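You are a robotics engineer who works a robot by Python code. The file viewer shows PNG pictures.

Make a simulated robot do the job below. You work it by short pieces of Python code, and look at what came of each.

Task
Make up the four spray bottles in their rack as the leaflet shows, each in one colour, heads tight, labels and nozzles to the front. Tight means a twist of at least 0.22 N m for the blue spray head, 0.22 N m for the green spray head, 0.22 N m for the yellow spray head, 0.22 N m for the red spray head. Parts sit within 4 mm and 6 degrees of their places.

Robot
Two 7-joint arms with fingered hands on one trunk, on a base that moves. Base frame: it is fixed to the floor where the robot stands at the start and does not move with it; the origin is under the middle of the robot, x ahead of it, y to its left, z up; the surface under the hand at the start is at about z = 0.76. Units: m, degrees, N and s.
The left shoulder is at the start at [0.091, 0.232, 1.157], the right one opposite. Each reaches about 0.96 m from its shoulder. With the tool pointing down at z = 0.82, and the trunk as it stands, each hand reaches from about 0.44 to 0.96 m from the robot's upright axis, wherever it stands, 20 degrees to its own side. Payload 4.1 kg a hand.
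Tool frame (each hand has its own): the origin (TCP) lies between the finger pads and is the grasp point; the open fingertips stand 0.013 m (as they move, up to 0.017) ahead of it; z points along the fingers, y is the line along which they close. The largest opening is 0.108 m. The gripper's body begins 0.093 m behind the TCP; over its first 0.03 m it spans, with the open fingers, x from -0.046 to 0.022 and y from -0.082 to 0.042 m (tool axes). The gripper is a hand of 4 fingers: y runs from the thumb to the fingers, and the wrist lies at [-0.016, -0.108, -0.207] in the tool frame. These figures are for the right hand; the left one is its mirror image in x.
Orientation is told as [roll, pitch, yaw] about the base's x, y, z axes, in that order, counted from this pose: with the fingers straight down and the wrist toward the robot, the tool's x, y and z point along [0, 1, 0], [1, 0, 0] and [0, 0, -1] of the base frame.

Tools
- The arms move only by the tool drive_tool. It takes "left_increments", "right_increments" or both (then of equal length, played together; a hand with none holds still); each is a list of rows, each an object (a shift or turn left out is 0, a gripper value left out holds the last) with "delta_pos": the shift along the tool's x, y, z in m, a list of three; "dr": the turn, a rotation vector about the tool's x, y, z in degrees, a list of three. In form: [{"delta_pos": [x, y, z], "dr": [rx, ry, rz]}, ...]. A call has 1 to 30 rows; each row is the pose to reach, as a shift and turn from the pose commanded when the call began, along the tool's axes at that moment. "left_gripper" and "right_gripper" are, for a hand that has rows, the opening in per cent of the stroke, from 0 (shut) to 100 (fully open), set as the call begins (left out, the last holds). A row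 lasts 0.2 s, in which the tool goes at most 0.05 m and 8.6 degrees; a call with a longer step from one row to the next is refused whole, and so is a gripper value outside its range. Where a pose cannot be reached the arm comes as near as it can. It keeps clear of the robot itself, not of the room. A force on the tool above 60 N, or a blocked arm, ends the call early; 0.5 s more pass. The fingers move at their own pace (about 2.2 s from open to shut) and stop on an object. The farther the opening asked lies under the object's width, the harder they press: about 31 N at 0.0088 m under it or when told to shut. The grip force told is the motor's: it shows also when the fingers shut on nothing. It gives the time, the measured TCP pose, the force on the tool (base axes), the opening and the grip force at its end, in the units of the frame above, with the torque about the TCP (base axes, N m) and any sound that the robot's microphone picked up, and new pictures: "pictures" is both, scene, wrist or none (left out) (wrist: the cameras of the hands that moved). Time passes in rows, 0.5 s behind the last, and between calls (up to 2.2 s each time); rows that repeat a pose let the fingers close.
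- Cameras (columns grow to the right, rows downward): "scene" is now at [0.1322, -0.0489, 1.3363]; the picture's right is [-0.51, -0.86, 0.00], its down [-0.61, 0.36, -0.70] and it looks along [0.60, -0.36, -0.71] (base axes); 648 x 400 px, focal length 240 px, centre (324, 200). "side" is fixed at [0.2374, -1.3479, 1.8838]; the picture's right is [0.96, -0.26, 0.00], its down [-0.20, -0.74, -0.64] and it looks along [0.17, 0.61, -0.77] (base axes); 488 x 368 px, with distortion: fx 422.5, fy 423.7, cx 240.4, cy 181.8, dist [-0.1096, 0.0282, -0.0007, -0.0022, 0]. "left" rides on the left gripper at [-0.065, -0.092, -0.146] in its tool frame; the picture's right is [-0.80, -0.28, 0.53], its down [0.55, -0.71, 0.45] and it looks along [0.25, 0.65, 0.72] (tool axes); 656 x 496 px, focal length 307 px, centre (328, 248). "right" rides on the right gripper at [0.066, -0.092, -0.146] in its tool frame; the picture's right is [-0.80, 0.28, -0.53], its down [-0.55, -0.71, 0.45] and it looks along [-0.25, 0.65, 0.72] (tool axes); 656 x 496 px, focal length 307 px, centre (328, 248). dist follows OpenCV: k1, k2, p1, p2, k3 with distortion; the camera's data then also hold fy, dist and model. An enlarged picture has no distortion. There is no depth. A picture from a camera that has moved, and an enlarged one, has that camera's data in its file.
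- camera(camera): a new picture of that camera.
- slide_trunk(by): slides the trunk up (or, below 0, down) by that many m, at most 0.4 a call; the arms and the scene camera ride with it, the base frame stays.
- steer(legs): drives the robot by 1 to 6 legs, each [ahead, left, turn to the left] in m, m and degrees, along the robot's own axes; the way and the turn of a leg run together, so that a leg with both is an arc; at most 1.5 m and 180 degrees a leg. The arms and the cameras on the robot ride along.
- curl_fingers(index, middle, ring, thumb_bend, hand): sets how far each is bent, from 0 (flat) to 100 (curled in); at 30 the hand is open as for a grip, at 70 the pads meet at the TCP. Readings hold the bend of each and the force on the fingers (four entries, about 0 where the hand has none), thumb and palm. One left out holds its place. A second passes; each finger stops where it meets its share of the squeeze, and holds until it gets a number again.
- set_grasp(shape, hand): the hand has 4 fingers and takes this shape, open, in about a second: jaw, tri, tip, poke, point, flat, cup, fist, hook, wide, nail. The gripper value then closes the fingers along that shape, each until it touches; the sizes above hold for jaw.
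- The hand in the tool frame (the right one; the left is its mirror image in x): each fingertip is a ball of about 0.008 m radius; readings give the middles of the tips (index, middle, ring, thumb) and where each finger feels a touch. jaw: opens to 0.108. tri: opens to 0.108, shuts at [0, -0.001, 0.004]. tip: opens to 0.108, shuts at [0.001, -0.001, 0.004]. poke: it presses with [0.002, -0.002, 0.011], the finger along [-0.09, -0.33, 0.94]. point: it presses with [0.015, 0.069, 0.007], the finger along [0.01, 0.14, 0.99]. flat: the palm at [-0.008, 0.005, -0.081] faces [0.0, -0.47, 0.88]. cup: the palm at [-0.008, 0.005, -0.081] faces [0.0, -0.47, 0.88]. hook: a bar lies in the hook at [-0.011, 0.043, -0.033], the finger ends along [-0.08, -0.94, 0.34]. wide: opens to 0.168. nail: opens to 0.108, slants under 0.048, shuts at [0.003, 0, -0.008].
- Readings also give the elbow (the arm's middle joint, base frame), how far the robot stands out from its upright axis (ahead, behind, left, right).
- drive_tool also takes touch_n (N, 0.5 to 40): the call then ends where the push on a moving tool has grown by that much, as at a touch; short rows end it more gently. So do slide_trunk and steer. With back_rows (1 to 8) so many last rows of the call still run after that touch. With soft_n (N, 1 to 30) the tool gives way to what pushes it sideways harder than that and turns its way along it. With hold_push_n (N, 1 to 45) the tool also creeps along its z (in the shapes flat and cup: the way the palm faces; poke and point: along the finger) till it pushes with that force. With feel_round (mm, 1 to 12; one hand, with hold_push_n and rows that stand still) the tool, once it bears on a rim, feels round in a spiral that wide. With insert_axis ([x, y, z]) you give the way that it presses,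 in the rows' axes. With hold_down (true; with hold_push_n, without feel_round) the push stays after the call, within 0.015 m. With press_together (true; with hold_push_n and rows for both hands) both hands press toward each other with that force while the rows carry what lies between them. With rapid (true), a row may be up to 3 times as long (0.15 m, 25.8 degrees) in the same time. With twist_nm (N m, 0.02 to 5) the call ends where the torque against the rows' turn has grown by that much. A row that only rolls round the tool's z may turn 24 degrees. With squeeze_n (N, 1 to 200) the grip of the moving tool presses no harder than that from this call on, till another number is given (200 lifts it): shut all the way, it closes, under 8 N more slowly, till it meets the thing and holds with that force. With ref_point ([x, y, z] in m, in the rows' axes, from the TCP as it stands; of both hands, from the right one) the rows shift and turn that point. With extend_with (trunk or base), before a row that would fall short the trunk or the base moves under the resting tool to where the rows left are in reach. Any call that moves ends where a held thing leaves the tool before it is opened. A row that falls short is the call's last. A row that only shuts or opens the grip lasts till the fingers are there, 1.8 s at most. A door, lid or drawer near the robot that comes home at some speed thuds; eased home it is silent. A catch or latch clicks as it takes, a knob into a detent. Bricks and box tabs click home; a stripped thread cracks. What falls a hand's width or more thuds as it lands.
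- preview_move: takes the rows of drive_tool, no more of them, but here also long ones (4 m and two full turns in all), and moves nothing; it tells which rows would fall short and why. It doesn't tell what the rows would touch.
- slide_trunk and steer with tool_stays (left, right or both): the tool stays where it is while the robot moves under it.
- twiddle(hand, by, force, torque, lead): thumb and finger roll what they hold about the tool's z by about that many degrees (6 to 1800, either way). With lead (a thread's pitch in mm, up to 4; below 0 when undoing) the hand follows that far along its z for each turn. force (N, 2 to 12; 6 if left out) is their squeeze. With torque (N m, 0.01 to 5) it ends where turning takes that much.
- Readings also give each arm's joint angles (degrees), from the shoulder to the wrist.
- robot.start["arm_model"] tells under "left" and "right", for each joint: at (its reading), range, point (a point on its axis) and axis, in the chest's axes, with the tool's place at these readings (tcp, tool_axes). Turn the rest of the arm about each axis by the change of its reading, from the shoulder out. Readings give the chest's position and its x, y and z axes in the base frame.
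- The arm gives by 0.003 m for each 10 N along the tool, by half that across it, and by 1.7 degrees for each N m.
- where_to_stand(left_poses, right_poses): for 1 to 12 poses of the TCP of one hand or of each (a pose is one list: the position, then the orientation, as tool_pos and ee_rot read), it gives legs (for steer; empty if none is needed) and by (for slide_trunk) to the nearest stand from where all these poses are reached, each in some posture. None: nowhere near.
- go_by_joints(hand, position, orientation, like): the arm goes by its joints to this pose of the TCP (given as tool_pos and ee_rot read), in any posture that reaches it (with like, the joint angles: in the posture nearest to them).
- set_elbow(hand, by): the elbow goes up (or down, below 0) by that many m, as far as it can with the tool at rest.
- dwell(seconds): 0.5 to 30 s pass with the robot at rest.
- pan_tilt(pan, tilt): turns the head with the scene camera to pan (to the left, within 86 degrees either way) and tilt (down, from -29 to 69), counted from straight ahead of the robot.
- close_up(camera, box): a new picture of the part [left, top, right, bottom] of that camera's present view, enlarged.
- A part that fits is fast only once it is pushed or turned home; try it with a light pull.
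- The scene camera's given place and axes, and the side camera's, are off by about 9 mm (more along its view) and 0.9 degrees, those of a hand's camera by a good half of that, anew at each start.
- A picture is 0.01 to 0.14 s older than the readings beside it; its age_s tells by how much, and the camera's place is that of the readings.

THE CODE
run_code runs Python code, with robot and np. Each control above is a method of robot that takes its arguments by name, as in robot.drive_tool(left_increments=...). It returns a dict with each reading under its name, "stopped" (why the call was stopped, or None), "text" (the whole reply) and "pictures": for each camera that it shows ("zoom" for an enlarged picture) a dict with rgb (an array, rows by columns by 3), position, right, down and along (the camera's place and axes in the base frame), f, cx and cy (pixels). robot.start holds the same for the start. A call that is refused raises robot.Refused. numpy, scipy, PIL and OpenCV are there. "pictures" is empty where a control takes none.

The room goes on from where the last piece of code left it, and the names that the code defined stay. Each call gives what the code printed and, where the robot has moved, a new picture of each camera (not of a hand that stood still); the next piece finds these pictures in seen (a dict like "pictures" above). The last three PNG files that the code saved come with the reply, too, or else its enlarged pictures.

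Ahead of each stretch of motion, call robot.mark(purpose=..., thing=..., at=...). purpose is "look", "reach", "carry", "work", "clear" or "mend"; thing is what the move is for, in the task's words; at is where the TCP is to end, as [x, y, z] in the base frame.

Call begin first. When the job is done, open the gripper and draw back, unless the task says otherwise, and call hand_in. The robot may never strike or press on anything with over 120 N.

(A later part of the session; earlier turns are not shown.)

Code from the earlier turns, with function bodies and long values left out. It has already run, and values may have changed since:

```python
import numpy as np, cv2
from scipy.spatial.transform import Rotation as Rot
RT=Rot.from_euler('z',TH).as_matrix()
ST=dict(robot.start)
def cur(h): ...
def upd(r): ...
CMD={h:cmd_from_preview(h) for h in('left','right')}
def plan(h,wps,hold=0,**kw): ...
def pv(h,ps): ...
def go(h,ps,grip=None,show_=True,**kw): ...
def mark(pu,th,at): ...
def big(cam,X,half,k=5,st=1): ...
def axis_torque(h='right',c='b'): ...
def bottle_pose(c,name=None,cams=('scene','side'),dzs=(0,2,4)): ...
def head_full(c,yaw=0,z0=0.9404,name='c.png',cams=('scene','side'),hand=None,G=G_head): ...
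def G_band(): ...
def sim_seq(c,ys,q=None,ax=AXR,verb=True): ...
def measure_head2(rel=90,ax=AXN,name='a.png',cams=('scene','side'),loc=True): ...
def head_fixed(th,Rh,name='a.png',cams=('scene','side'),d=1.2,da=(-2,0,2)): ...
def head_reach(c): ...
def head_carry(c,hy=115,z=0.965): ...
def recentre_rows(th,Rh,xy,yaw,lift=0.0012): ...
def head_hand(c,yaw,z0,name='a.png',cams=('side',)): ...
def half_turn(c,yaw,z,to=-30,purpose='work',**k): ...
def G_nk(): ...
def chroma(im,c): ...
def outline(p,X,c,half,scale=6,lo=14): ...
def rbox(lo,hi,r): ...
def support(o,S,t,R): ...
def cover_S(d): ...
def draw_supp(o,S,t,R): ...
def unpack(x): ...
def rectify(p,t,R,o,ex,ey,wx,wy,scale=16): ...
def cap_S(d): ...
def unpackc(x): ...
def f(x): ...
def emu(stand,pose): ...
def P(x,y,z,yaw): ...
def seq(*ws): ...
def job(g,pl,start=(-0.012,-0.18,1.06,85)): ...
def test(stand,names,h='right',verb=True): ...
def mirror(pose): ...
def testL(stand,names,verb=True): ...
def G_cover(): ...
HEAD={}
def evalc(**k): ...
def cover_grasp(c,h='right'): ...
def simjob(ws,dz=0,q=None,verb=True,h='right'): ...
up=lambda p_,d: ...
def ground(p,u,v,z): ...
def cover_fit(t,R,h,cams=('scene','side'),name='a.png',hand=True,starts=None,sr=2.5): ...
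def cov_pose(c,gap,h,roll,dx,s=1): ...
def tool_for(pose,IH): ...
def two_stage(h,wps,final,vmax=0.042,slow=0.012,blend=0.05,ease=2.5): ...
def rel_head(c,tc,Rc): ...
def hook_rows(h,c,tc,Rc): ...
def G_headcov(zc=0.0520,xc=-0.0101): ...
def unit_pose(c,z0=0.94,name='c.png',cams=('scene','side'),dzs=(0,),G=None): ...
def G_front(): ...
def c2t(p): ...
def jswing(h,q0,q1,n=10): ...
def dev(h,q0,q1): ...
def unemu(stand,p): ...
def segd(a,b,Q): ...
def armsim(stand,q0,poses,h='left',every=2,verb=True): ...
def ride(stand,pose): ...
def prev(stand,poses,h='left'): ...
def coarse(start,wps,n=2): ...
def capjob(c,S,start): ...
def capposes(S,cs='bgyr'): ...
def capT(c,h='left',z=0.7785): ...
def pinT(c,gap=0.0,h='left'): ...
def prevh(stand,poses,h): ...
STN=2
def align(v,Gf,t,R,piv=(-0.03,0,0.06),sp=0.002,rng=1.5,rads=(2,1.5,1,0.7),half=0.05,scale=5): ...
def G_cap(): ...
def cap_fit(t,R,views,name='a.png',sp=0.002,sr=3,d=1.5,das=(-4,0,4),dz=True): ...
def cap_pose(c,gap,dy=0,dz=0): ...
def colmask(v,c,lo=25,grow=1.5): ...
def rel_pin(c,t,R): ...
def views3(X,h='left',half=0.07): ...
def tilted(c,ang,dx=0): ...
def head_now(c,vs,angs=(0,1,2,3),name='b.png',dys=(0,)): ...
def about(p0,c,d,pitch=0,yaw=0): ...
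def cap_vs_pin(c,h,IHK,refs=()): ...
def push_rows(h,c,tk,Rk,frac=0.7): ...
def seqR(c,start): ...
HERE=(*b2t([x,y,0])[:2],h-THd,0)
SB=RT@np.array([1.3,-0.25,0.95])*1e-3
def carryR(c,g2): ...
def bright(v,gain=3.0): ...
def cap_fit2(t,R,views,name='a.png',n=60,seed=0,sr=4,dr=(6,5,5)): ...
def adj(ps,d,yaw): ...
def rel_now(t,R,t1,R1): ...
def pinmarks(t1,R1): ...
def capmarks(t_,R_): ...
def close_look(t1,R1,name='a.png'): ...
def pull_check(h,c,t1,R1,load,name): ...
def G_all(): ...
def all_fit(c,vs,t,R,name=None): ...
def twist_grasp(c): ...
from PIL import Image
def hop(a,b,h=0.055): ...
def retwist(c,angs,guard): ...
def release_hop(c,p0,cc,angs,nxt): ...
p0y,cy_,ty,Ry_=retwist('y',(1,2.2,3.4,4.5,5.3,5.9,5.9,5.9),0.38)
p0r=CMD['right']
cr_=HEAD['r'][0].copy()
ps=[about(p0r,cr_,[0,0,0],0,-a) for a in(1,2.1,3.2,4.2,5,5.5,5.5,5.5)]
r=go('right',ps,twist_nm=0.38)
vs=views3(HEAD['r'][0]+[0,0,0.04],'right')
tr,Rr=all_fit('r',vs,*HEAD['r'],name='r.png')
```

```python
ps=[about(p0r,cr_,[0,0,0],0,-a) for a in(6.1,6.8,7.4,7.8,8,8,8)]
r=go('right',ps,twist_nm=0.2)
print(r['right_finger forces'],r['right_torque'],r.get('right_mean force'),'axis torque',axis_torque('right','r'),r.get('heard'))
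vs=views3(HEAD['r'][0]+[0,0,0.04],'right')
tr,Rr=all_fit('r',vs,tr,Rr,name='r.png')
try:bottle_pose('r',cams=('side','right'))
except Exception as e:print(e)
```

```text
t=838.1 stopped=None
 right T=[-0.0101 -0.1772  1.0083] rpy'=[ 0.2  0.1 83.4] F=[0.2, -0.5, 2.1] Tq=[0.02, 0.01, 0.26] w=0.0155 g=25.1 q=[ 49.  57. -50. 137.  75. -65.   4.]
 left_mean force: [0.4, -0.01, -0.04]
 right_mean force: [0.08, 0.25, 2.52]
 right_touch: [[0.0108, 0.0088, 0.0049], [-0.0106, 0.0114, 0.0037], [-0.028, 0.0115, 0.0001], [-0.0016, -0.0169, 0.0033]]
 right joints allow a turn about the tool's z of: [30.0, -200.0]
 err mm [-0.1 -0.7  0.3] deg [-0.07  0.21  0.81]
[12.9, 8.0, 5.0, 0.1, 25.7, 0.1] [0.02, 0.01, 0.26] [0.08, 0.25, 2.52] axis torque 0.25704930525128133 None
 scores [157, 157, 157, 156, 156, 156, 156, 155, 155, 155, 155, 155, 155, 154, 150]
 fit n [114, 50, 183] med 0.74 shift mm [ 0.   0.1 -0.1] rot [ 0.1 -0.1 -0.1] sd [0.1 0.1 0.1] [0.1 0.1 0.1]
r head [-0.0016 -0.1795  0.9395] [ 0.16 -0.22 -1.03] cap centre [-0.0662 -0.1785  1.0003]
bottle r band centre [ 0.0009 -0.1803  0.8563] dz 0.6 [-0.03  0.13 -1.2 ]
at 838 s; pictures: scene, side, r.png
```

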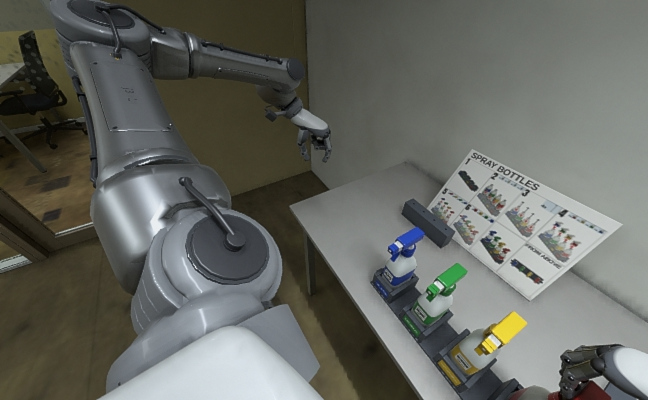

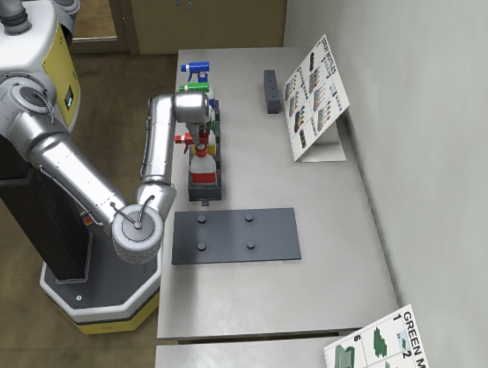

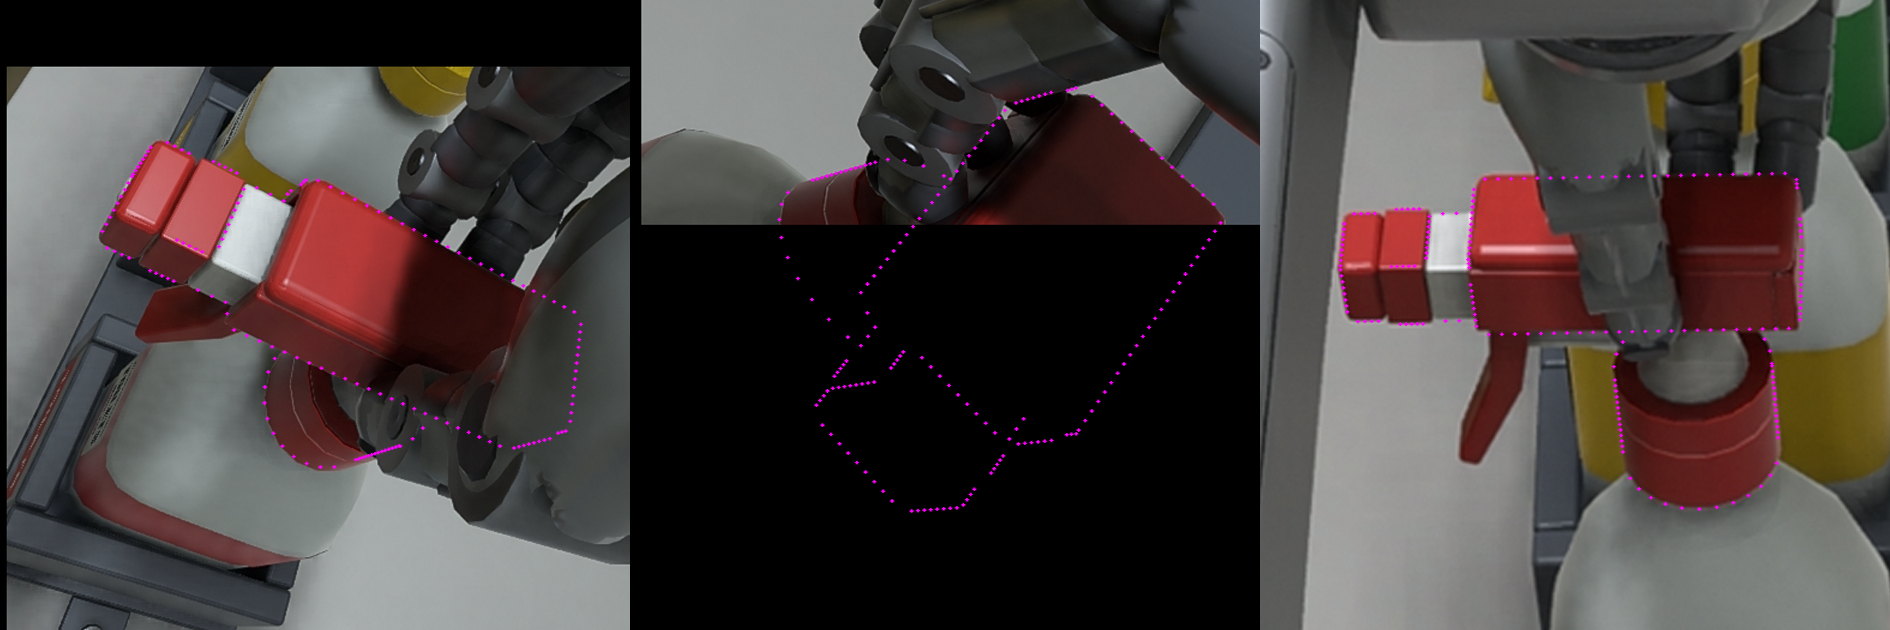

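```python
ps=[about(p0r,cr_,[0,0,0],0,-a) for a in(8.7,9.5,10.2,10.6,10.8,10.8,10.8)]
r=go('right',ps,twist_nm=0.16)
print(r['right_finger forces'],r['right_torque'],r.get('right_mean force'),'axis torque',axis_torque('right','r'),r.get('heard'))
vs=views3(HEAD['r'][0]+[0,0,0.04],'right')
tr,Rr=all_fit('r',vs,tr,Rr,name='r.png')
try:bottle_pose('r',cams=('side','right'))
except Exception as e:print(e)
```

```text
t=840.8 stopped=None
 right T=[-0.0107 -0.1768  1.0083] rpy'=[ 0.3  0.2 80.6] F=[0.8, -0.2, 2.6] Tq=[0.02, -0.02, 0.39] w=0.0161 g=25.6 q=[ 48.  56. -50. 138.  72. -66.   8.]
 left_mean force: [-0.13, 0.36, -0.46]
 right_mean force: [1.25, 0.37, 2.53]
 right_touch: [[0.0083, 0.0095, 0.005], [-0.0097, 0.011, 0.0041], [-0.0269, 0.0117, -0.0001], [-0.0015, -0.0163, 0.0029]]
 right joints allow a turn about the tool's z of: [60.0, -210.0]
 err mm [-0.9 -0.8  0.3] deg [-0.15  0.33  0.81]
[12.1, 8.1, 4.5, 0.0, 24.8, 0.0] [0.02, -0.02, 0.39] [1.25, 0.37, 2.53] axis torque 0.37858319505541965 None
 scores [139, 139, 138, 136, 135, 135, 135, 133, 130, 130, 130, 129, 129, 127, 123]
 fit n [118, 38, 183] med 1.01 shift mm [ 0.   0.  -0.1] rot [-0.  -0.2 -0.2] sd [0.1 0.1 0.1] [0.1 0.1 0.1]
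r head [-0.0017 -0.1794  0.9396] [ 0.02 -0.38 -4.51] cap centre [-0.0664 -0.1744  1.0001]
bottle r band centre [ 0.0009 -0.1805  0.8567] dz 0.9 [ 0.06  0.12 -1.1 ]
at 841 s; pictures: scene, side, r.png
```

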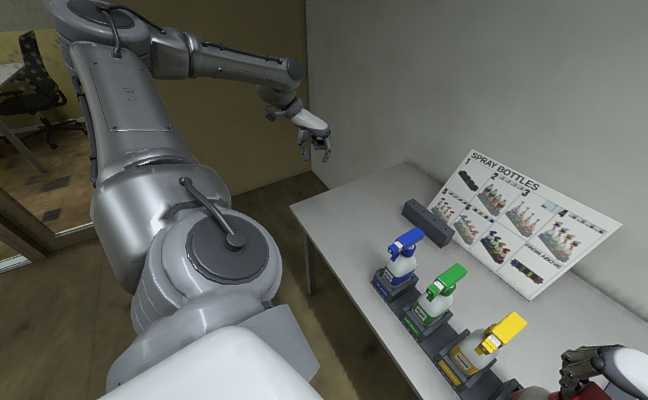

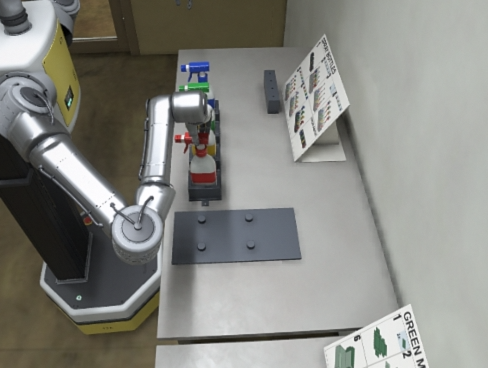

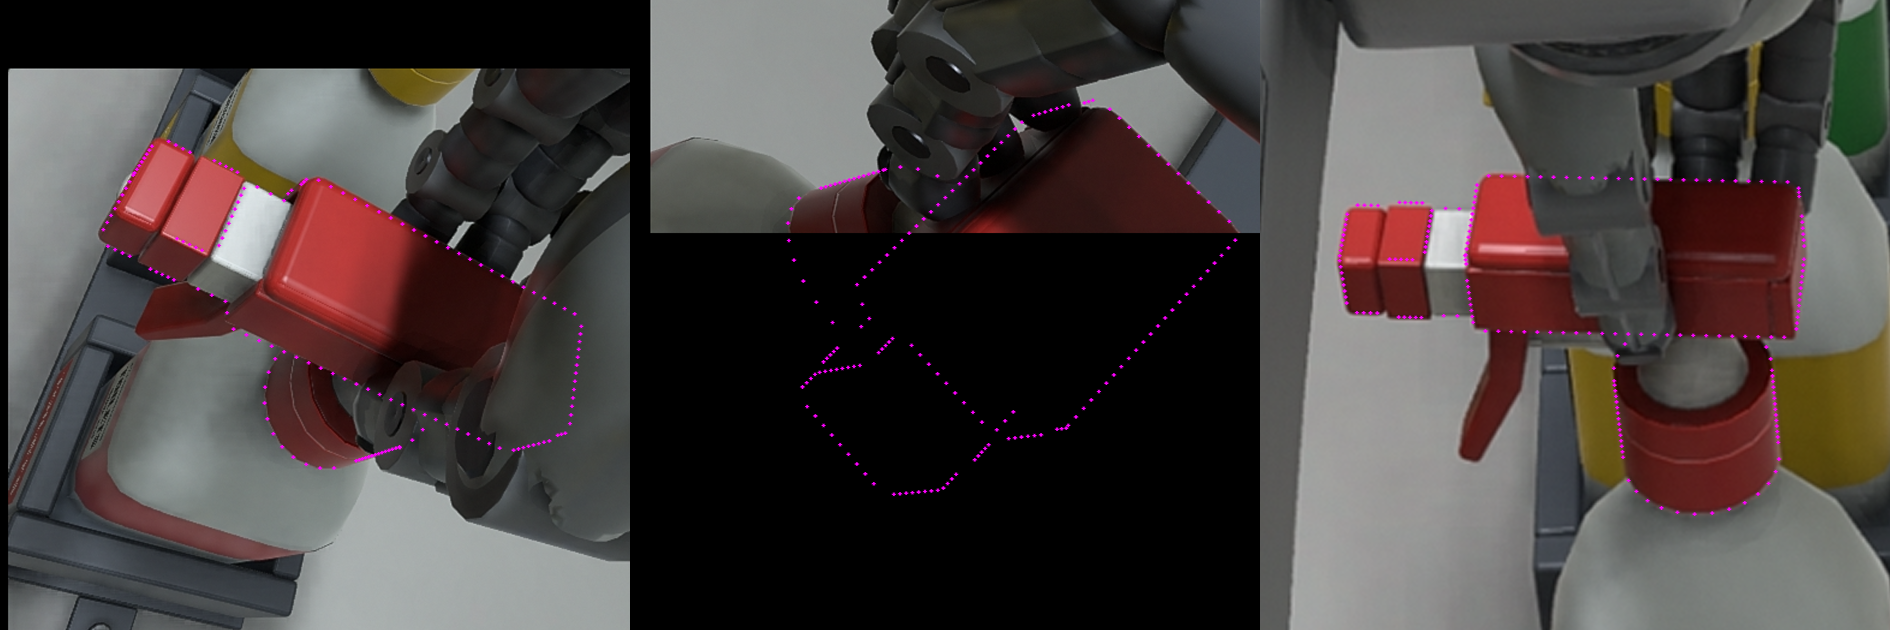

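```python
mark('look','red spray head',cur('right')[0])
r=upd(robot.pan_tilt(pan=9,tilt=44))
print(r['right_torque'],axis_torque('right','r'))
SB_old=SB.copy();print(SB)
for c in 'bgy':
    X=HEAD[c][0]+[0,0,0.04]
    v=big('scene',X,0.07,6,STN)
    v['position']=v['position']-SB
    t,R=all_fit(c,[v,big('side',X,0.07,6,STN)],*HEAD[c],name=c+'.png');bottle_pose(c,cams=('scene',))
vs=views3(HEAD['r'][0]+[0,0,0.04],'right')
tr,Rr=all_fit('r',vs,tr,Rr,name='r.png');_=bottle_pose('r',cams=('scene',),name='rb.png')
```

```text
[0.01, -0.01, 0.31] 0.2988331950554196
[ 0.0012 -0.0005  0.0009]
 scores [194, 193, 192, 192, 192, 190, 190, 189, 188, 188, 188, 188, 188, 187, 187]
 fit n [172, 195] med 0.64 shift mm [-0.   0.1 -0.2] rot [ 0.  -0.  -0.1] sd [0.1 0.1 0.1] [0.1 0.1 0.1]
b head [-0.0003  0.1809  0.9394] [0.05 0.02 2.22] cap centre [-0.0646  0.1784  1.0004]
bottle b band centre [0.0002 0.1803 0.8567] dz 1.0 [ 0.15 -0.06 -1.57]
 scores [168, 167, 166, 166, 166, 166, 165, 165, 164, 164, 164, 163, 163, 163, 163]
 fit n [172, 141] med 0.65 shift mm [ 0.   0.1 -0.2] rot [-0.  -0.1 -0.1] sd [0.1 0.1 0.1] [0.1 0.1 0.1]
g head [-0.0006  0.0613  0.9392] [-0.   -0.12  1.05] cap centre [-0.0652  0.0601  1.0001]
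bottle g band centre [-0.0003  0.0607  0.8567] dz 0.9 [-0.04 -0.06 -0.78]
 scores [105, 104, 104, 104, 104, 104, 103, 103, 103, 103, 103, 103, 103, 102, 102]
 fit n [157, 52] med 0.61 shift mm [-0.1 -0.   0.2] rot [ 0. -0. -0.] sd [0.1 0.1 0.2] [0.1 0.1 0.1]
y head [-0.0017 -0.0596  0.9403] [ 0.03 -0.11 -0.62] cap centre [-0.0663 -0.0589  1.0011]
bottle y band centre [ 0.0002 -0.0597  0.8565] dz 0.7 [ 0.01 -0.03 -1.24]
 scores [177, 176, 176, 176, 176, 175, 175, 175, 174, 174, 174, 174, 174, 174, 174]
 fit n [118, 134, 185] med 1.11 shift mm [-0.1  0.1 -0.2] rot [-0.  -0.2  0. ] sd [0.1 0.1 0.1] [0.1 0.1 0.1]
r head [-0.002  -0.1797  0.9396] [ 0.03 -0.4  -4.82] cap centre [-0.0666 -0.1743  1.0002]
bottle r band centre [ 0.0005 -0.1804  0.8543] dz -1.4 [ 0.09 -0.54 -1.84]
at 842 s; pictures: scene, side, y.png, r.png, rb.png
```

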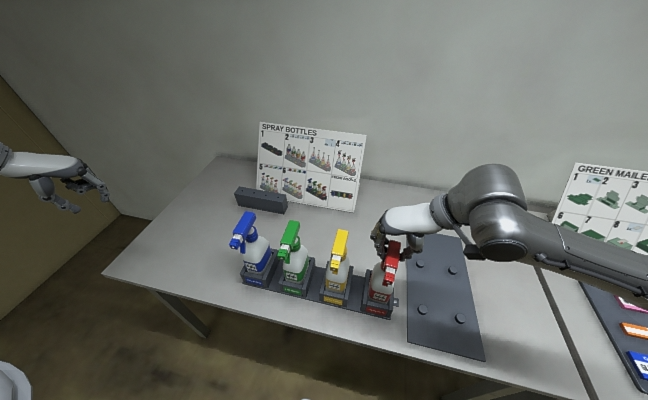

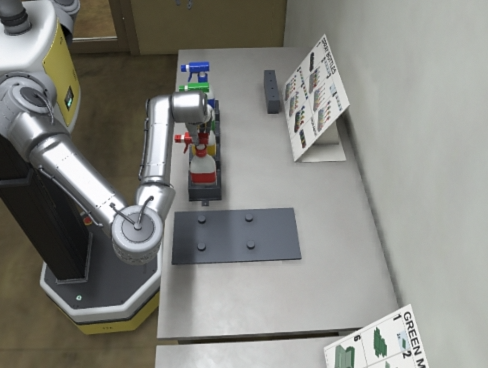

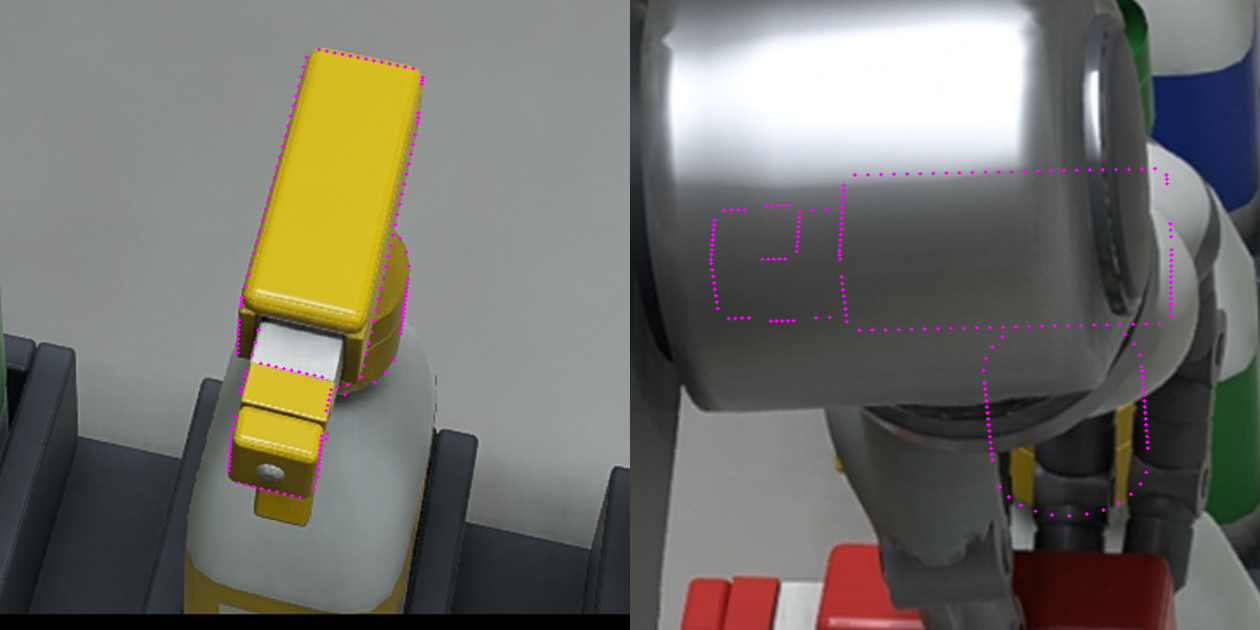

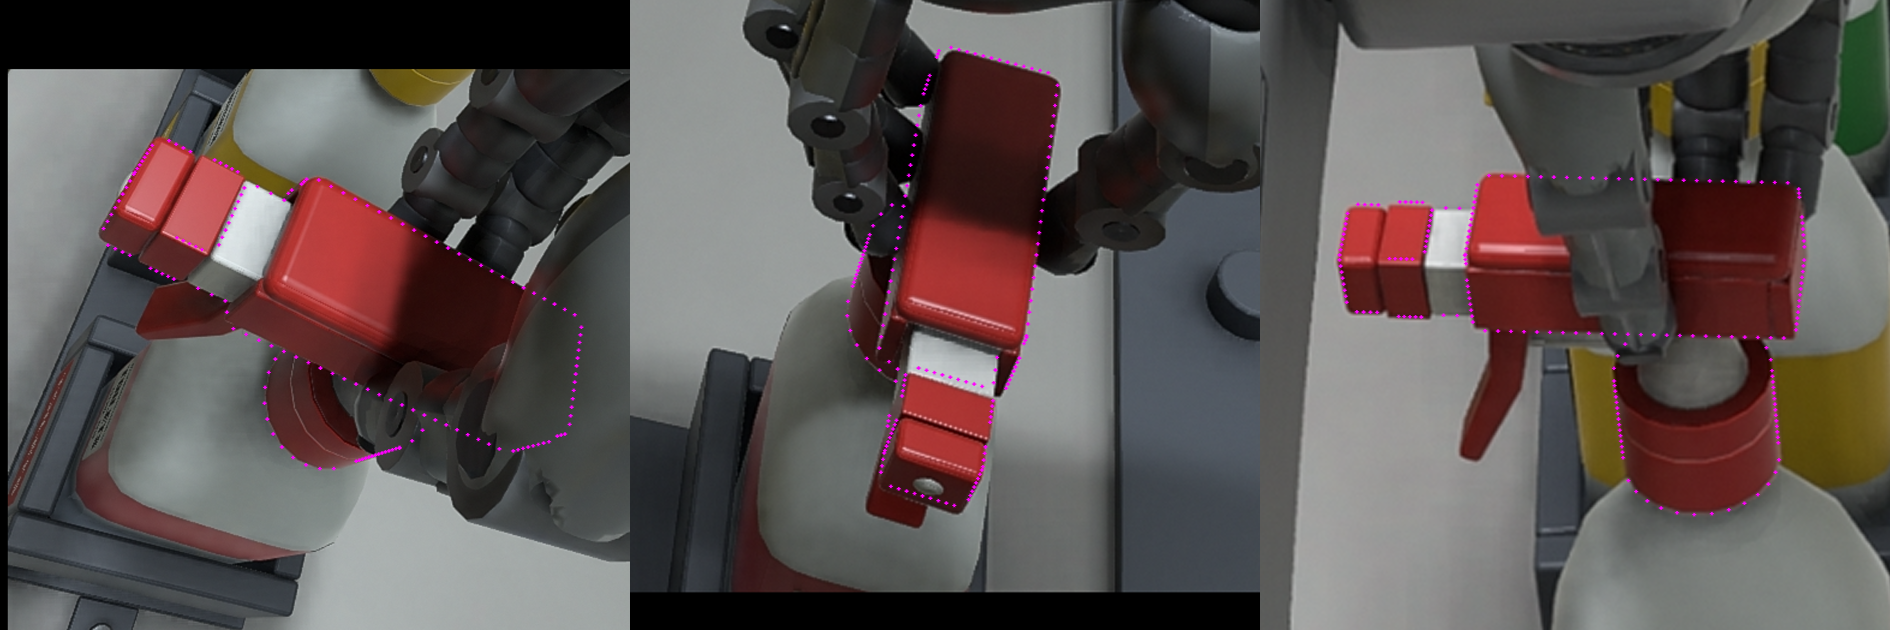

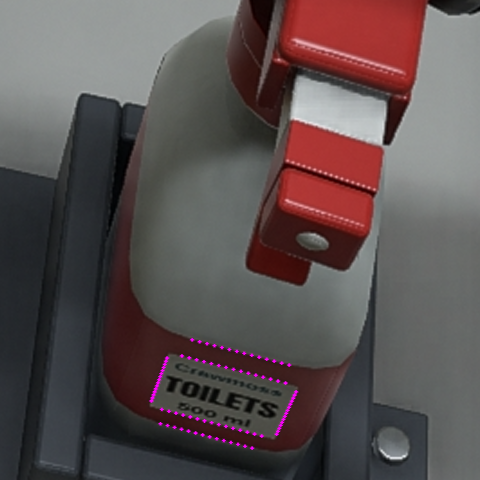

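```python
ps=[about(p0r,cr_,[0,0,0],0,-a) for a in(9.8,8.2,6.6,5.4,4.7,4.5)]
mark('work','red bottle',ps[-1][0])
r=go('right',ps)
print(r['right_finger forces'],r['right_torque'],'axis torque',r['right_torque'][2],r.get('heard'))
vs=views3(HEAD['r'][0]+[0,0,0.04],'right')
tr,Rr=all_fit('r',vs,tr,RT@Rot.from_euler('z',-2.5,degrees=True).as_matrix(),name='r.png');_=bottle_pose('r',cams=('scene',))
```

```text
t=844.0 stopped=None
 right T=[-0.0106 -0.1782  1.0083] rpy'=[ 0.1  0.3 85.8] F=[0.2, 0.0, 1.8] Tq=[0.04, 0.0, 0.0] w=0.016 g=24.4 q=[ 49.  57. -50. 137.  77. -65.   1.]
 right_touch: [[0.0101, 0.0102, 0.0059], [-0.0092, 0.0099, 0.0045], [-0.0278, 0.0119, -0.0006], [-0.0013, -0.017, 0.0033]]
 right joints allow a turn about the tool's z of: [30.0, -200.0]
 err mm [-0.4 -1.2  0.3] deg [-0.29  0.12 -0.29]
[14.7, 6.8, 3.7, 0.1, 24.6, 0.0] [0.04, 0.0, 0.0] axis torque 0.0 None
 scores [179, 178, 178, 177, 177, 177, 177, 176, 176, 175, 172, 170, 168, 167, 159]
 fit n [107, 134, 180] med 0.92 shift mm [ 0.   0.  -0.1] rot [ 0.1 -0.   0. ] sd [0.1 0.1 0.1] [0.1 0.1 0.1]
r head [-0.002  -0.1801  0.9396] [ 0.17 -0.12 -2.35] cap centre [-0.0664 -0.1776  1.0005]
bottle r band centre [ 0.0004 -0.1803  0.8539] dz -1.9 [ 0.21 -0.38 -0.18]
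at 844 s; pictures: scene, right, side, r.png
```

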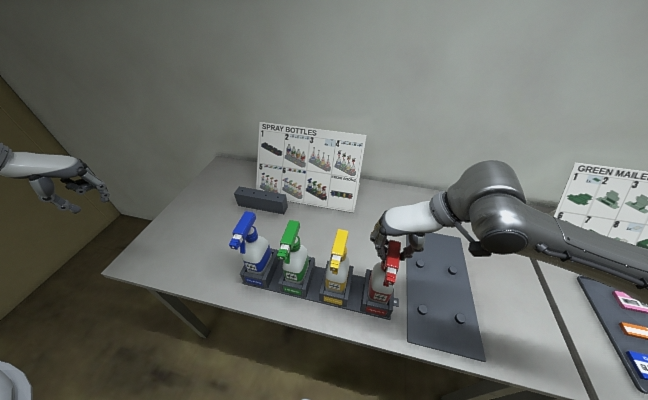

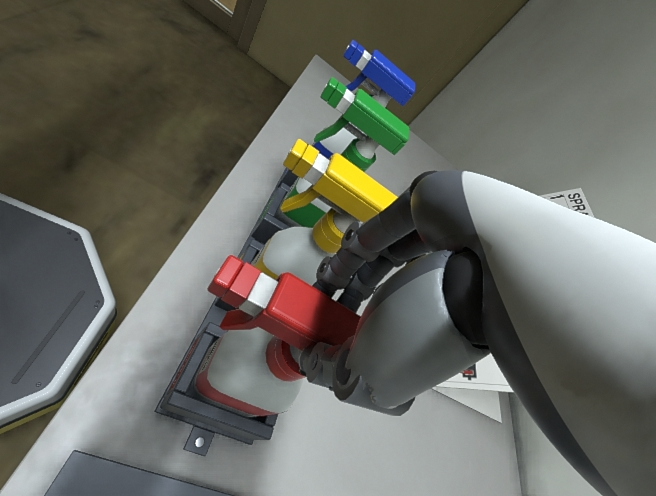

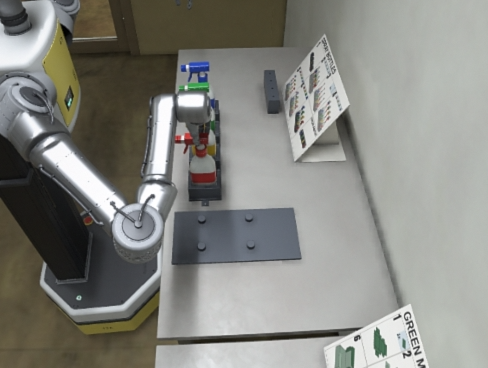

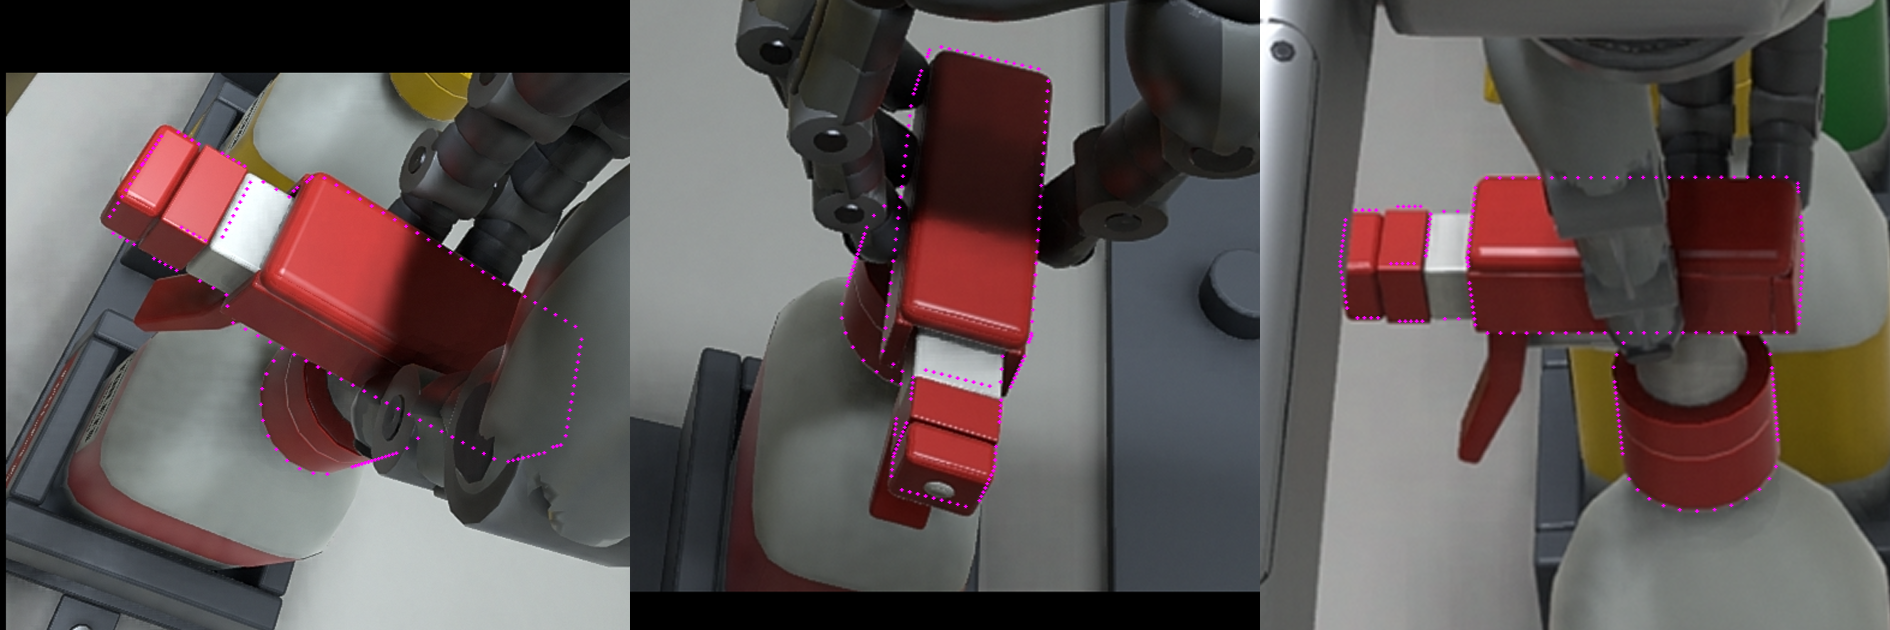

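```python
ps=[about(p0r,cr_,[dx,0,0.4],0,-a) for a,dx in((3.9,0.5),(3.5,0.9),(3.4,1.0))]
r=go('right',ps)
print(r['right_finger forces'],r['right_torque'],r.get('heard'))
vs=views3(HEAD['r'][0]+[0,0,0.04],'right')
tr,Rr=all_fit('r',vs[1:],tr,Rr,name='r.png');_=bottle_pose('r',cams=('scene',))
```

```text
t=845.1 stopped=None
 right T=[-0.0081 -0.1787  1.0098] rpy'=[-0.1  0.1 87.2] F=[-0.1, -0.2, -0.9] Tq=[0.05, -0.01, 0.02] w=0.016 g=25.0 q=[ 50.  57. -50. 136.  78. -65.  -1.]
 right_touch: [[0.0101, 0.0095, 0.0044], [-0.0103, 0.0102, 0.0036], [-0.0269, 0.0116, 0.0004], [-0.0015, -0.0164, 0.0025]]
 right joints allow a turn about the tool's z of: [30.0, -200.0]
 err mm [ 1.1 -1.5  1.4] deg [-0.1  -0.09  0.01]
[14.2, 6.7, 3.7, 0.0, 24.7, 0.0] [0.05, -0.01, 0.02] None
 scores [139, 139, 139, 138, 138, 136, 134, 133, 128, 115, 113, 99, 98, 96, 96]
 fit n [133, 169] med 0.76 shift mm [-0.   0.  -0.1] rot [ 0.  -0.1  0. ] sd [0.1 0.1 0.1] [0.1 0.1 0.1]
r head [-0.0007 -0.1809  0.9394] [ 0.08 -0.23 -1.17] cap centre [-0.0653 -0.1796  1.0002]
bottle r band centre [ 0.0008 -0.1809  0.8555] dz -0.2 [ 0.17 -0.38  1.04]
at 845 s; pictures: scene, side, r.png
```

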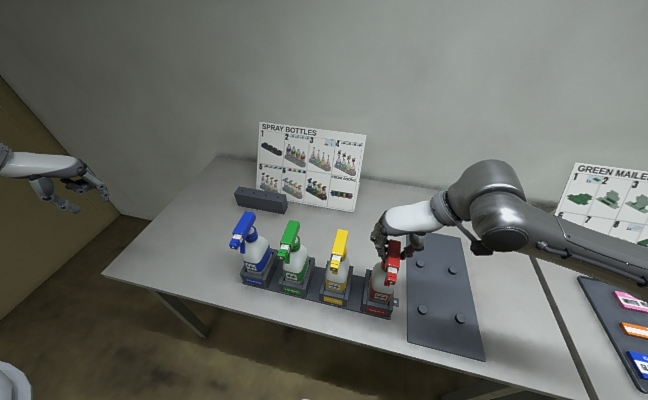

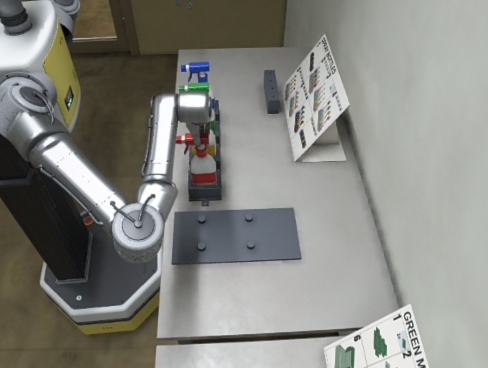

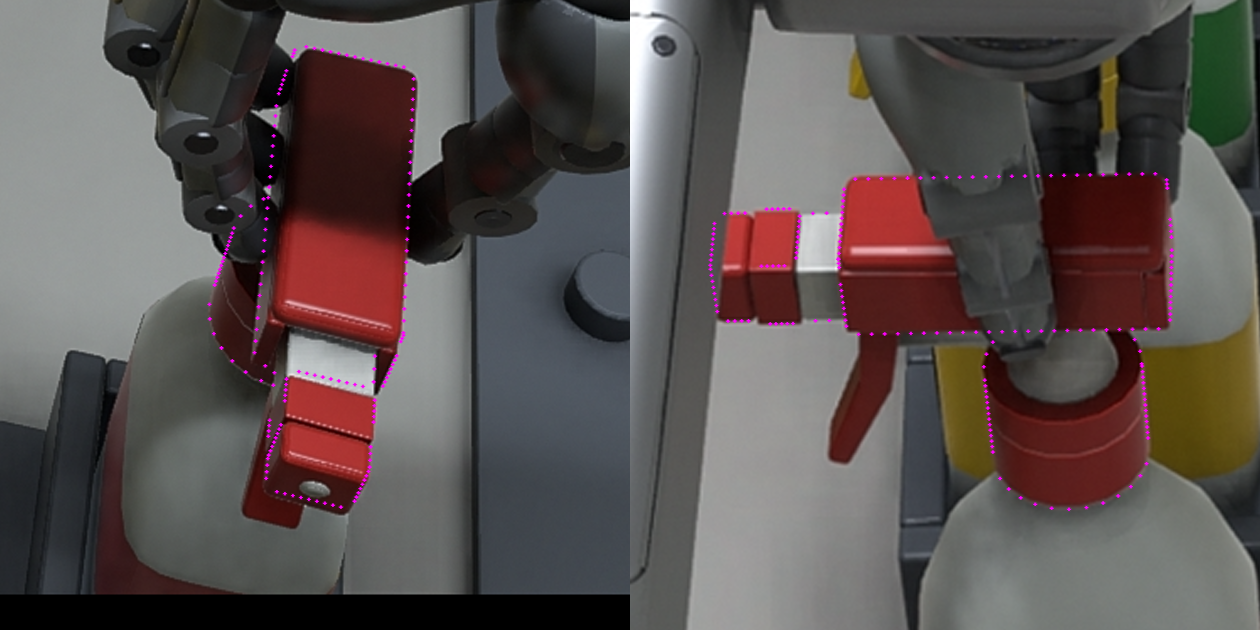

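```python
pr_=CMD['right']
out=[up(pr_,0.045),P(0.02,-0.24,1.10,72),P(0.07,-0.44,1.10,25)]
ps=plan('right',out,vmax=0.04,blend=0.03)
q,mn=armsim(HERE,np.radians(ST['right_joint angles']),ps,'right',every=1)
pv('right',ps)
```

```text
[-0.009 -0.177  1.018] 87 [ 50.  57. -49. 136.  80. -65.  -1.] e0.000 el [-0.12 -0.6   1.16] d 0.241
[-0.008 -0.181  1.047] 86 [ 53.  59. -47. 136.  84. -66.   1.] e0.000 el [-0.11 -0.61  1.18] d 0.268
[ 0.004 -0.206  1.075] 80 [ 53.  63. -43. 137.  86. -66.   5.] e0.000 el [-0.12 -0.63  1.2 ] d 0.304
[ 0.018 -0.238  1.094] 73 [ 53.  68. -40. 137.  87. -66.   9.] e0.000 el [-0.15 -0.65  1.22] d 0.336
[ 0.028 -0.272  1.1  ] 65 [ 50.  73. -38. 138.  85. -64.  13.] e0.000 el [-0.17 -0.67  1.24] d 0.357
[ 0.036 -0.306  1.1  ] 57 [ 46.  78. -36. 138.  83. -62.  18.] e0.000 el [-0.2  -0.69  1.25] d 0.373
[ 0.045 -0.34   1.1  ] 49 [ 42.  83. -34. 138.  80. -60.  22.] e0.000 el [-0.23 -0.7   1.26] d 0.390
[ 0.053 -0.374  1.1  ] 41 [ 39.  87. -33. 137.  78. -58.  27.] e0.000 el [-0.25 -0.71  1.28] d 0.406
[ 0.061 -0.406  1.1  ] 33 [ 36.  91. -32. 136.  75. -56.  32.] e0.000 el [-0.27 -0.72  1.29] d 0.421
[ 0.067 -0.428  1.1  ] 28 [ 33.  93. -31. 135.  74. -55.  36.] e0.000 el [-0.28 -0.72  1.3 ] d 0.432
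[ 0.07  -0.438  1.1  ] 25 [ 32.  94. -31. 134.  73. -55.  38.] e0.000 el [-0.29 -0.72  1.3 ] d 0.436
[ 0.07 -0.44  1.1 ] 25 [ 32.  94. -31. 134.  73. -55.  38.] e0.000 el [-0.29 -0.72  1.31] d 0.437
12 rows: every row is in reach
at 845 s; pictures: scene, side
```

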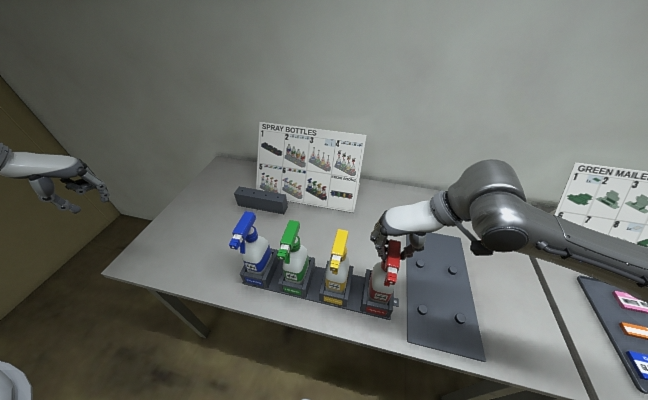

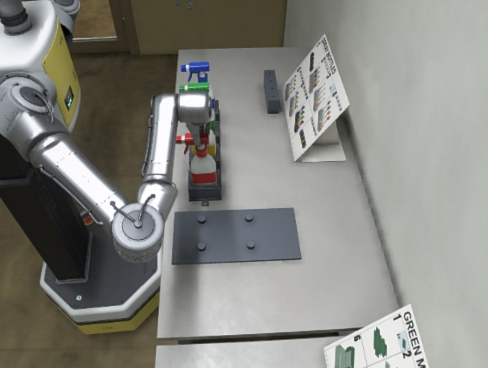

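```python
mark('clear','red spray head',ps[-1][0])
r=go('right',[pr_]*3+ps,grip=100)
print(r['right_finger forces'],r.get('heard'))
FIN={}
for c in 'bgyr':
    X=HEAD[c][0]+[0,0,0.04]
    v=big('scene',X,0.07,6,STN);v['position']=v['position']-SB
    t0,R0=(tr,Rr) if c=='r' else HEAD[c]
    FIN[c]=all_fit(c,[v,big('side',X,0.07,6,STN)],t0,R0,name='f'+c+'.png');bottle_pose(c,cams=('scene',))
ims=[np.array(Image.open('f'+c+'.png').convert('RGB')) for c in 'bgyr']
Image.fromarray(np.vstack([np.hstack(ims[:2]),np.hstack(ims[2:])])).resize((1890,945)).save('fin.png')
```

```text
t=850.6 stopped=None
 right T=[ 0.0696 -0.4405  1.1016] rpy'=[ 0.2  0.1 24.9] F=[0.1, -0.5, -0.1] Tq=[0.0, 0.0, 0.03] w=0.1044 g=0.0 q=[ 32.  94. -30. 135.  73. -55.  38.]
 right joints allow a turn about the tool's z of: [120.0, -210.0]
 err mm [-0.4 -0.5  1.6] deg [ 0.14  0.18 -0.11]
[0.0, 0.0, 0.1, 0.1, 0.1, 0.1] None
 scores [195, 193, 193, 193, 192, 192, 192, 192, 192, 192, 192, 192, 192, 191, 190]
 fit n [173, 194] med 0.67 shift mm [-0.   0.1 -0.2] rot [ 0.  -0.  -0.2] sd [0.1 0.1 0.1] [0.1 0.1 0.1]
b head [-0.0003  0.181   0.9393] [ 0.06 -0.04  2.08] cap centre [-0.0647  0.1786  1.0003]
bottle b band centre [0.0001 0.1802 0.8572] dz 1.5 [ 0.15 -0.09 -1.55]
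 scores [209, 209, 209, 209, 209, 209, 209, 209, 209, 209, 209, 208, 208, 208, 208]
 fit n [171, 193] med 0.54 shift mm [ 0.   0.1 -0.1] rot [-0. -0. -0.] sd [0.1 0.1 0.1] [0.1 0.1 0.1]
g head [-0.0007  0.0613  0.9393] [-0.01 -0.07  1.12] cap centre [-0.0652  0.0601  1.0002]
bottle g band centre [-0.0003  0.0607  0.8568] dz 1.1 [-0.04 -0.07 -0.77]
 scores [170, 169, 169, 169, 169, 169, 169, 169, 169, 169, 169, 168, 168, 168, 167]
 fit n [154, 190] med 0.67 shift mm [-0.   0.  -0.1] rot [-0.  -0.1 -0. ] sd [0.1 0.1 0.1] [0.1 0.1 0.1]
y head [-0.0002 -0.0593  0.9394] [-0.02 -0.13 -0.39] cap centre [-0.0647 -0.0588  1.0003]
bottle y band centre [ 0.0002 -0.0596  0.8567] dz 0.9 [ 0.02 -0.06 -1.2 ]
 scores [109, 109, 108, 108, 108, 108, 107, 107, 107, 107, 107, 106, 66, 63, 48]
 fit n [167, 92] med 0.98 shift mm [ 0.1  0.  -0.1] rot [ 0.  -0.1 -0. ] sd [0.1 0.1 0.1] [0.1 0.1 0.1]
r head [-0.0006 -0.1795  0.9398] [ 0.07 -0.12 -1.49] cap centre [-0.0651 -0.1779  1.0006]
bottle r band centre [ 0.0011 -0.1799  0.8556] dz -0.1 [-0.06 -0.03  1.32]
at 851 s; pictures: scene, right, side, fy.png, fr.png, fin.png
```

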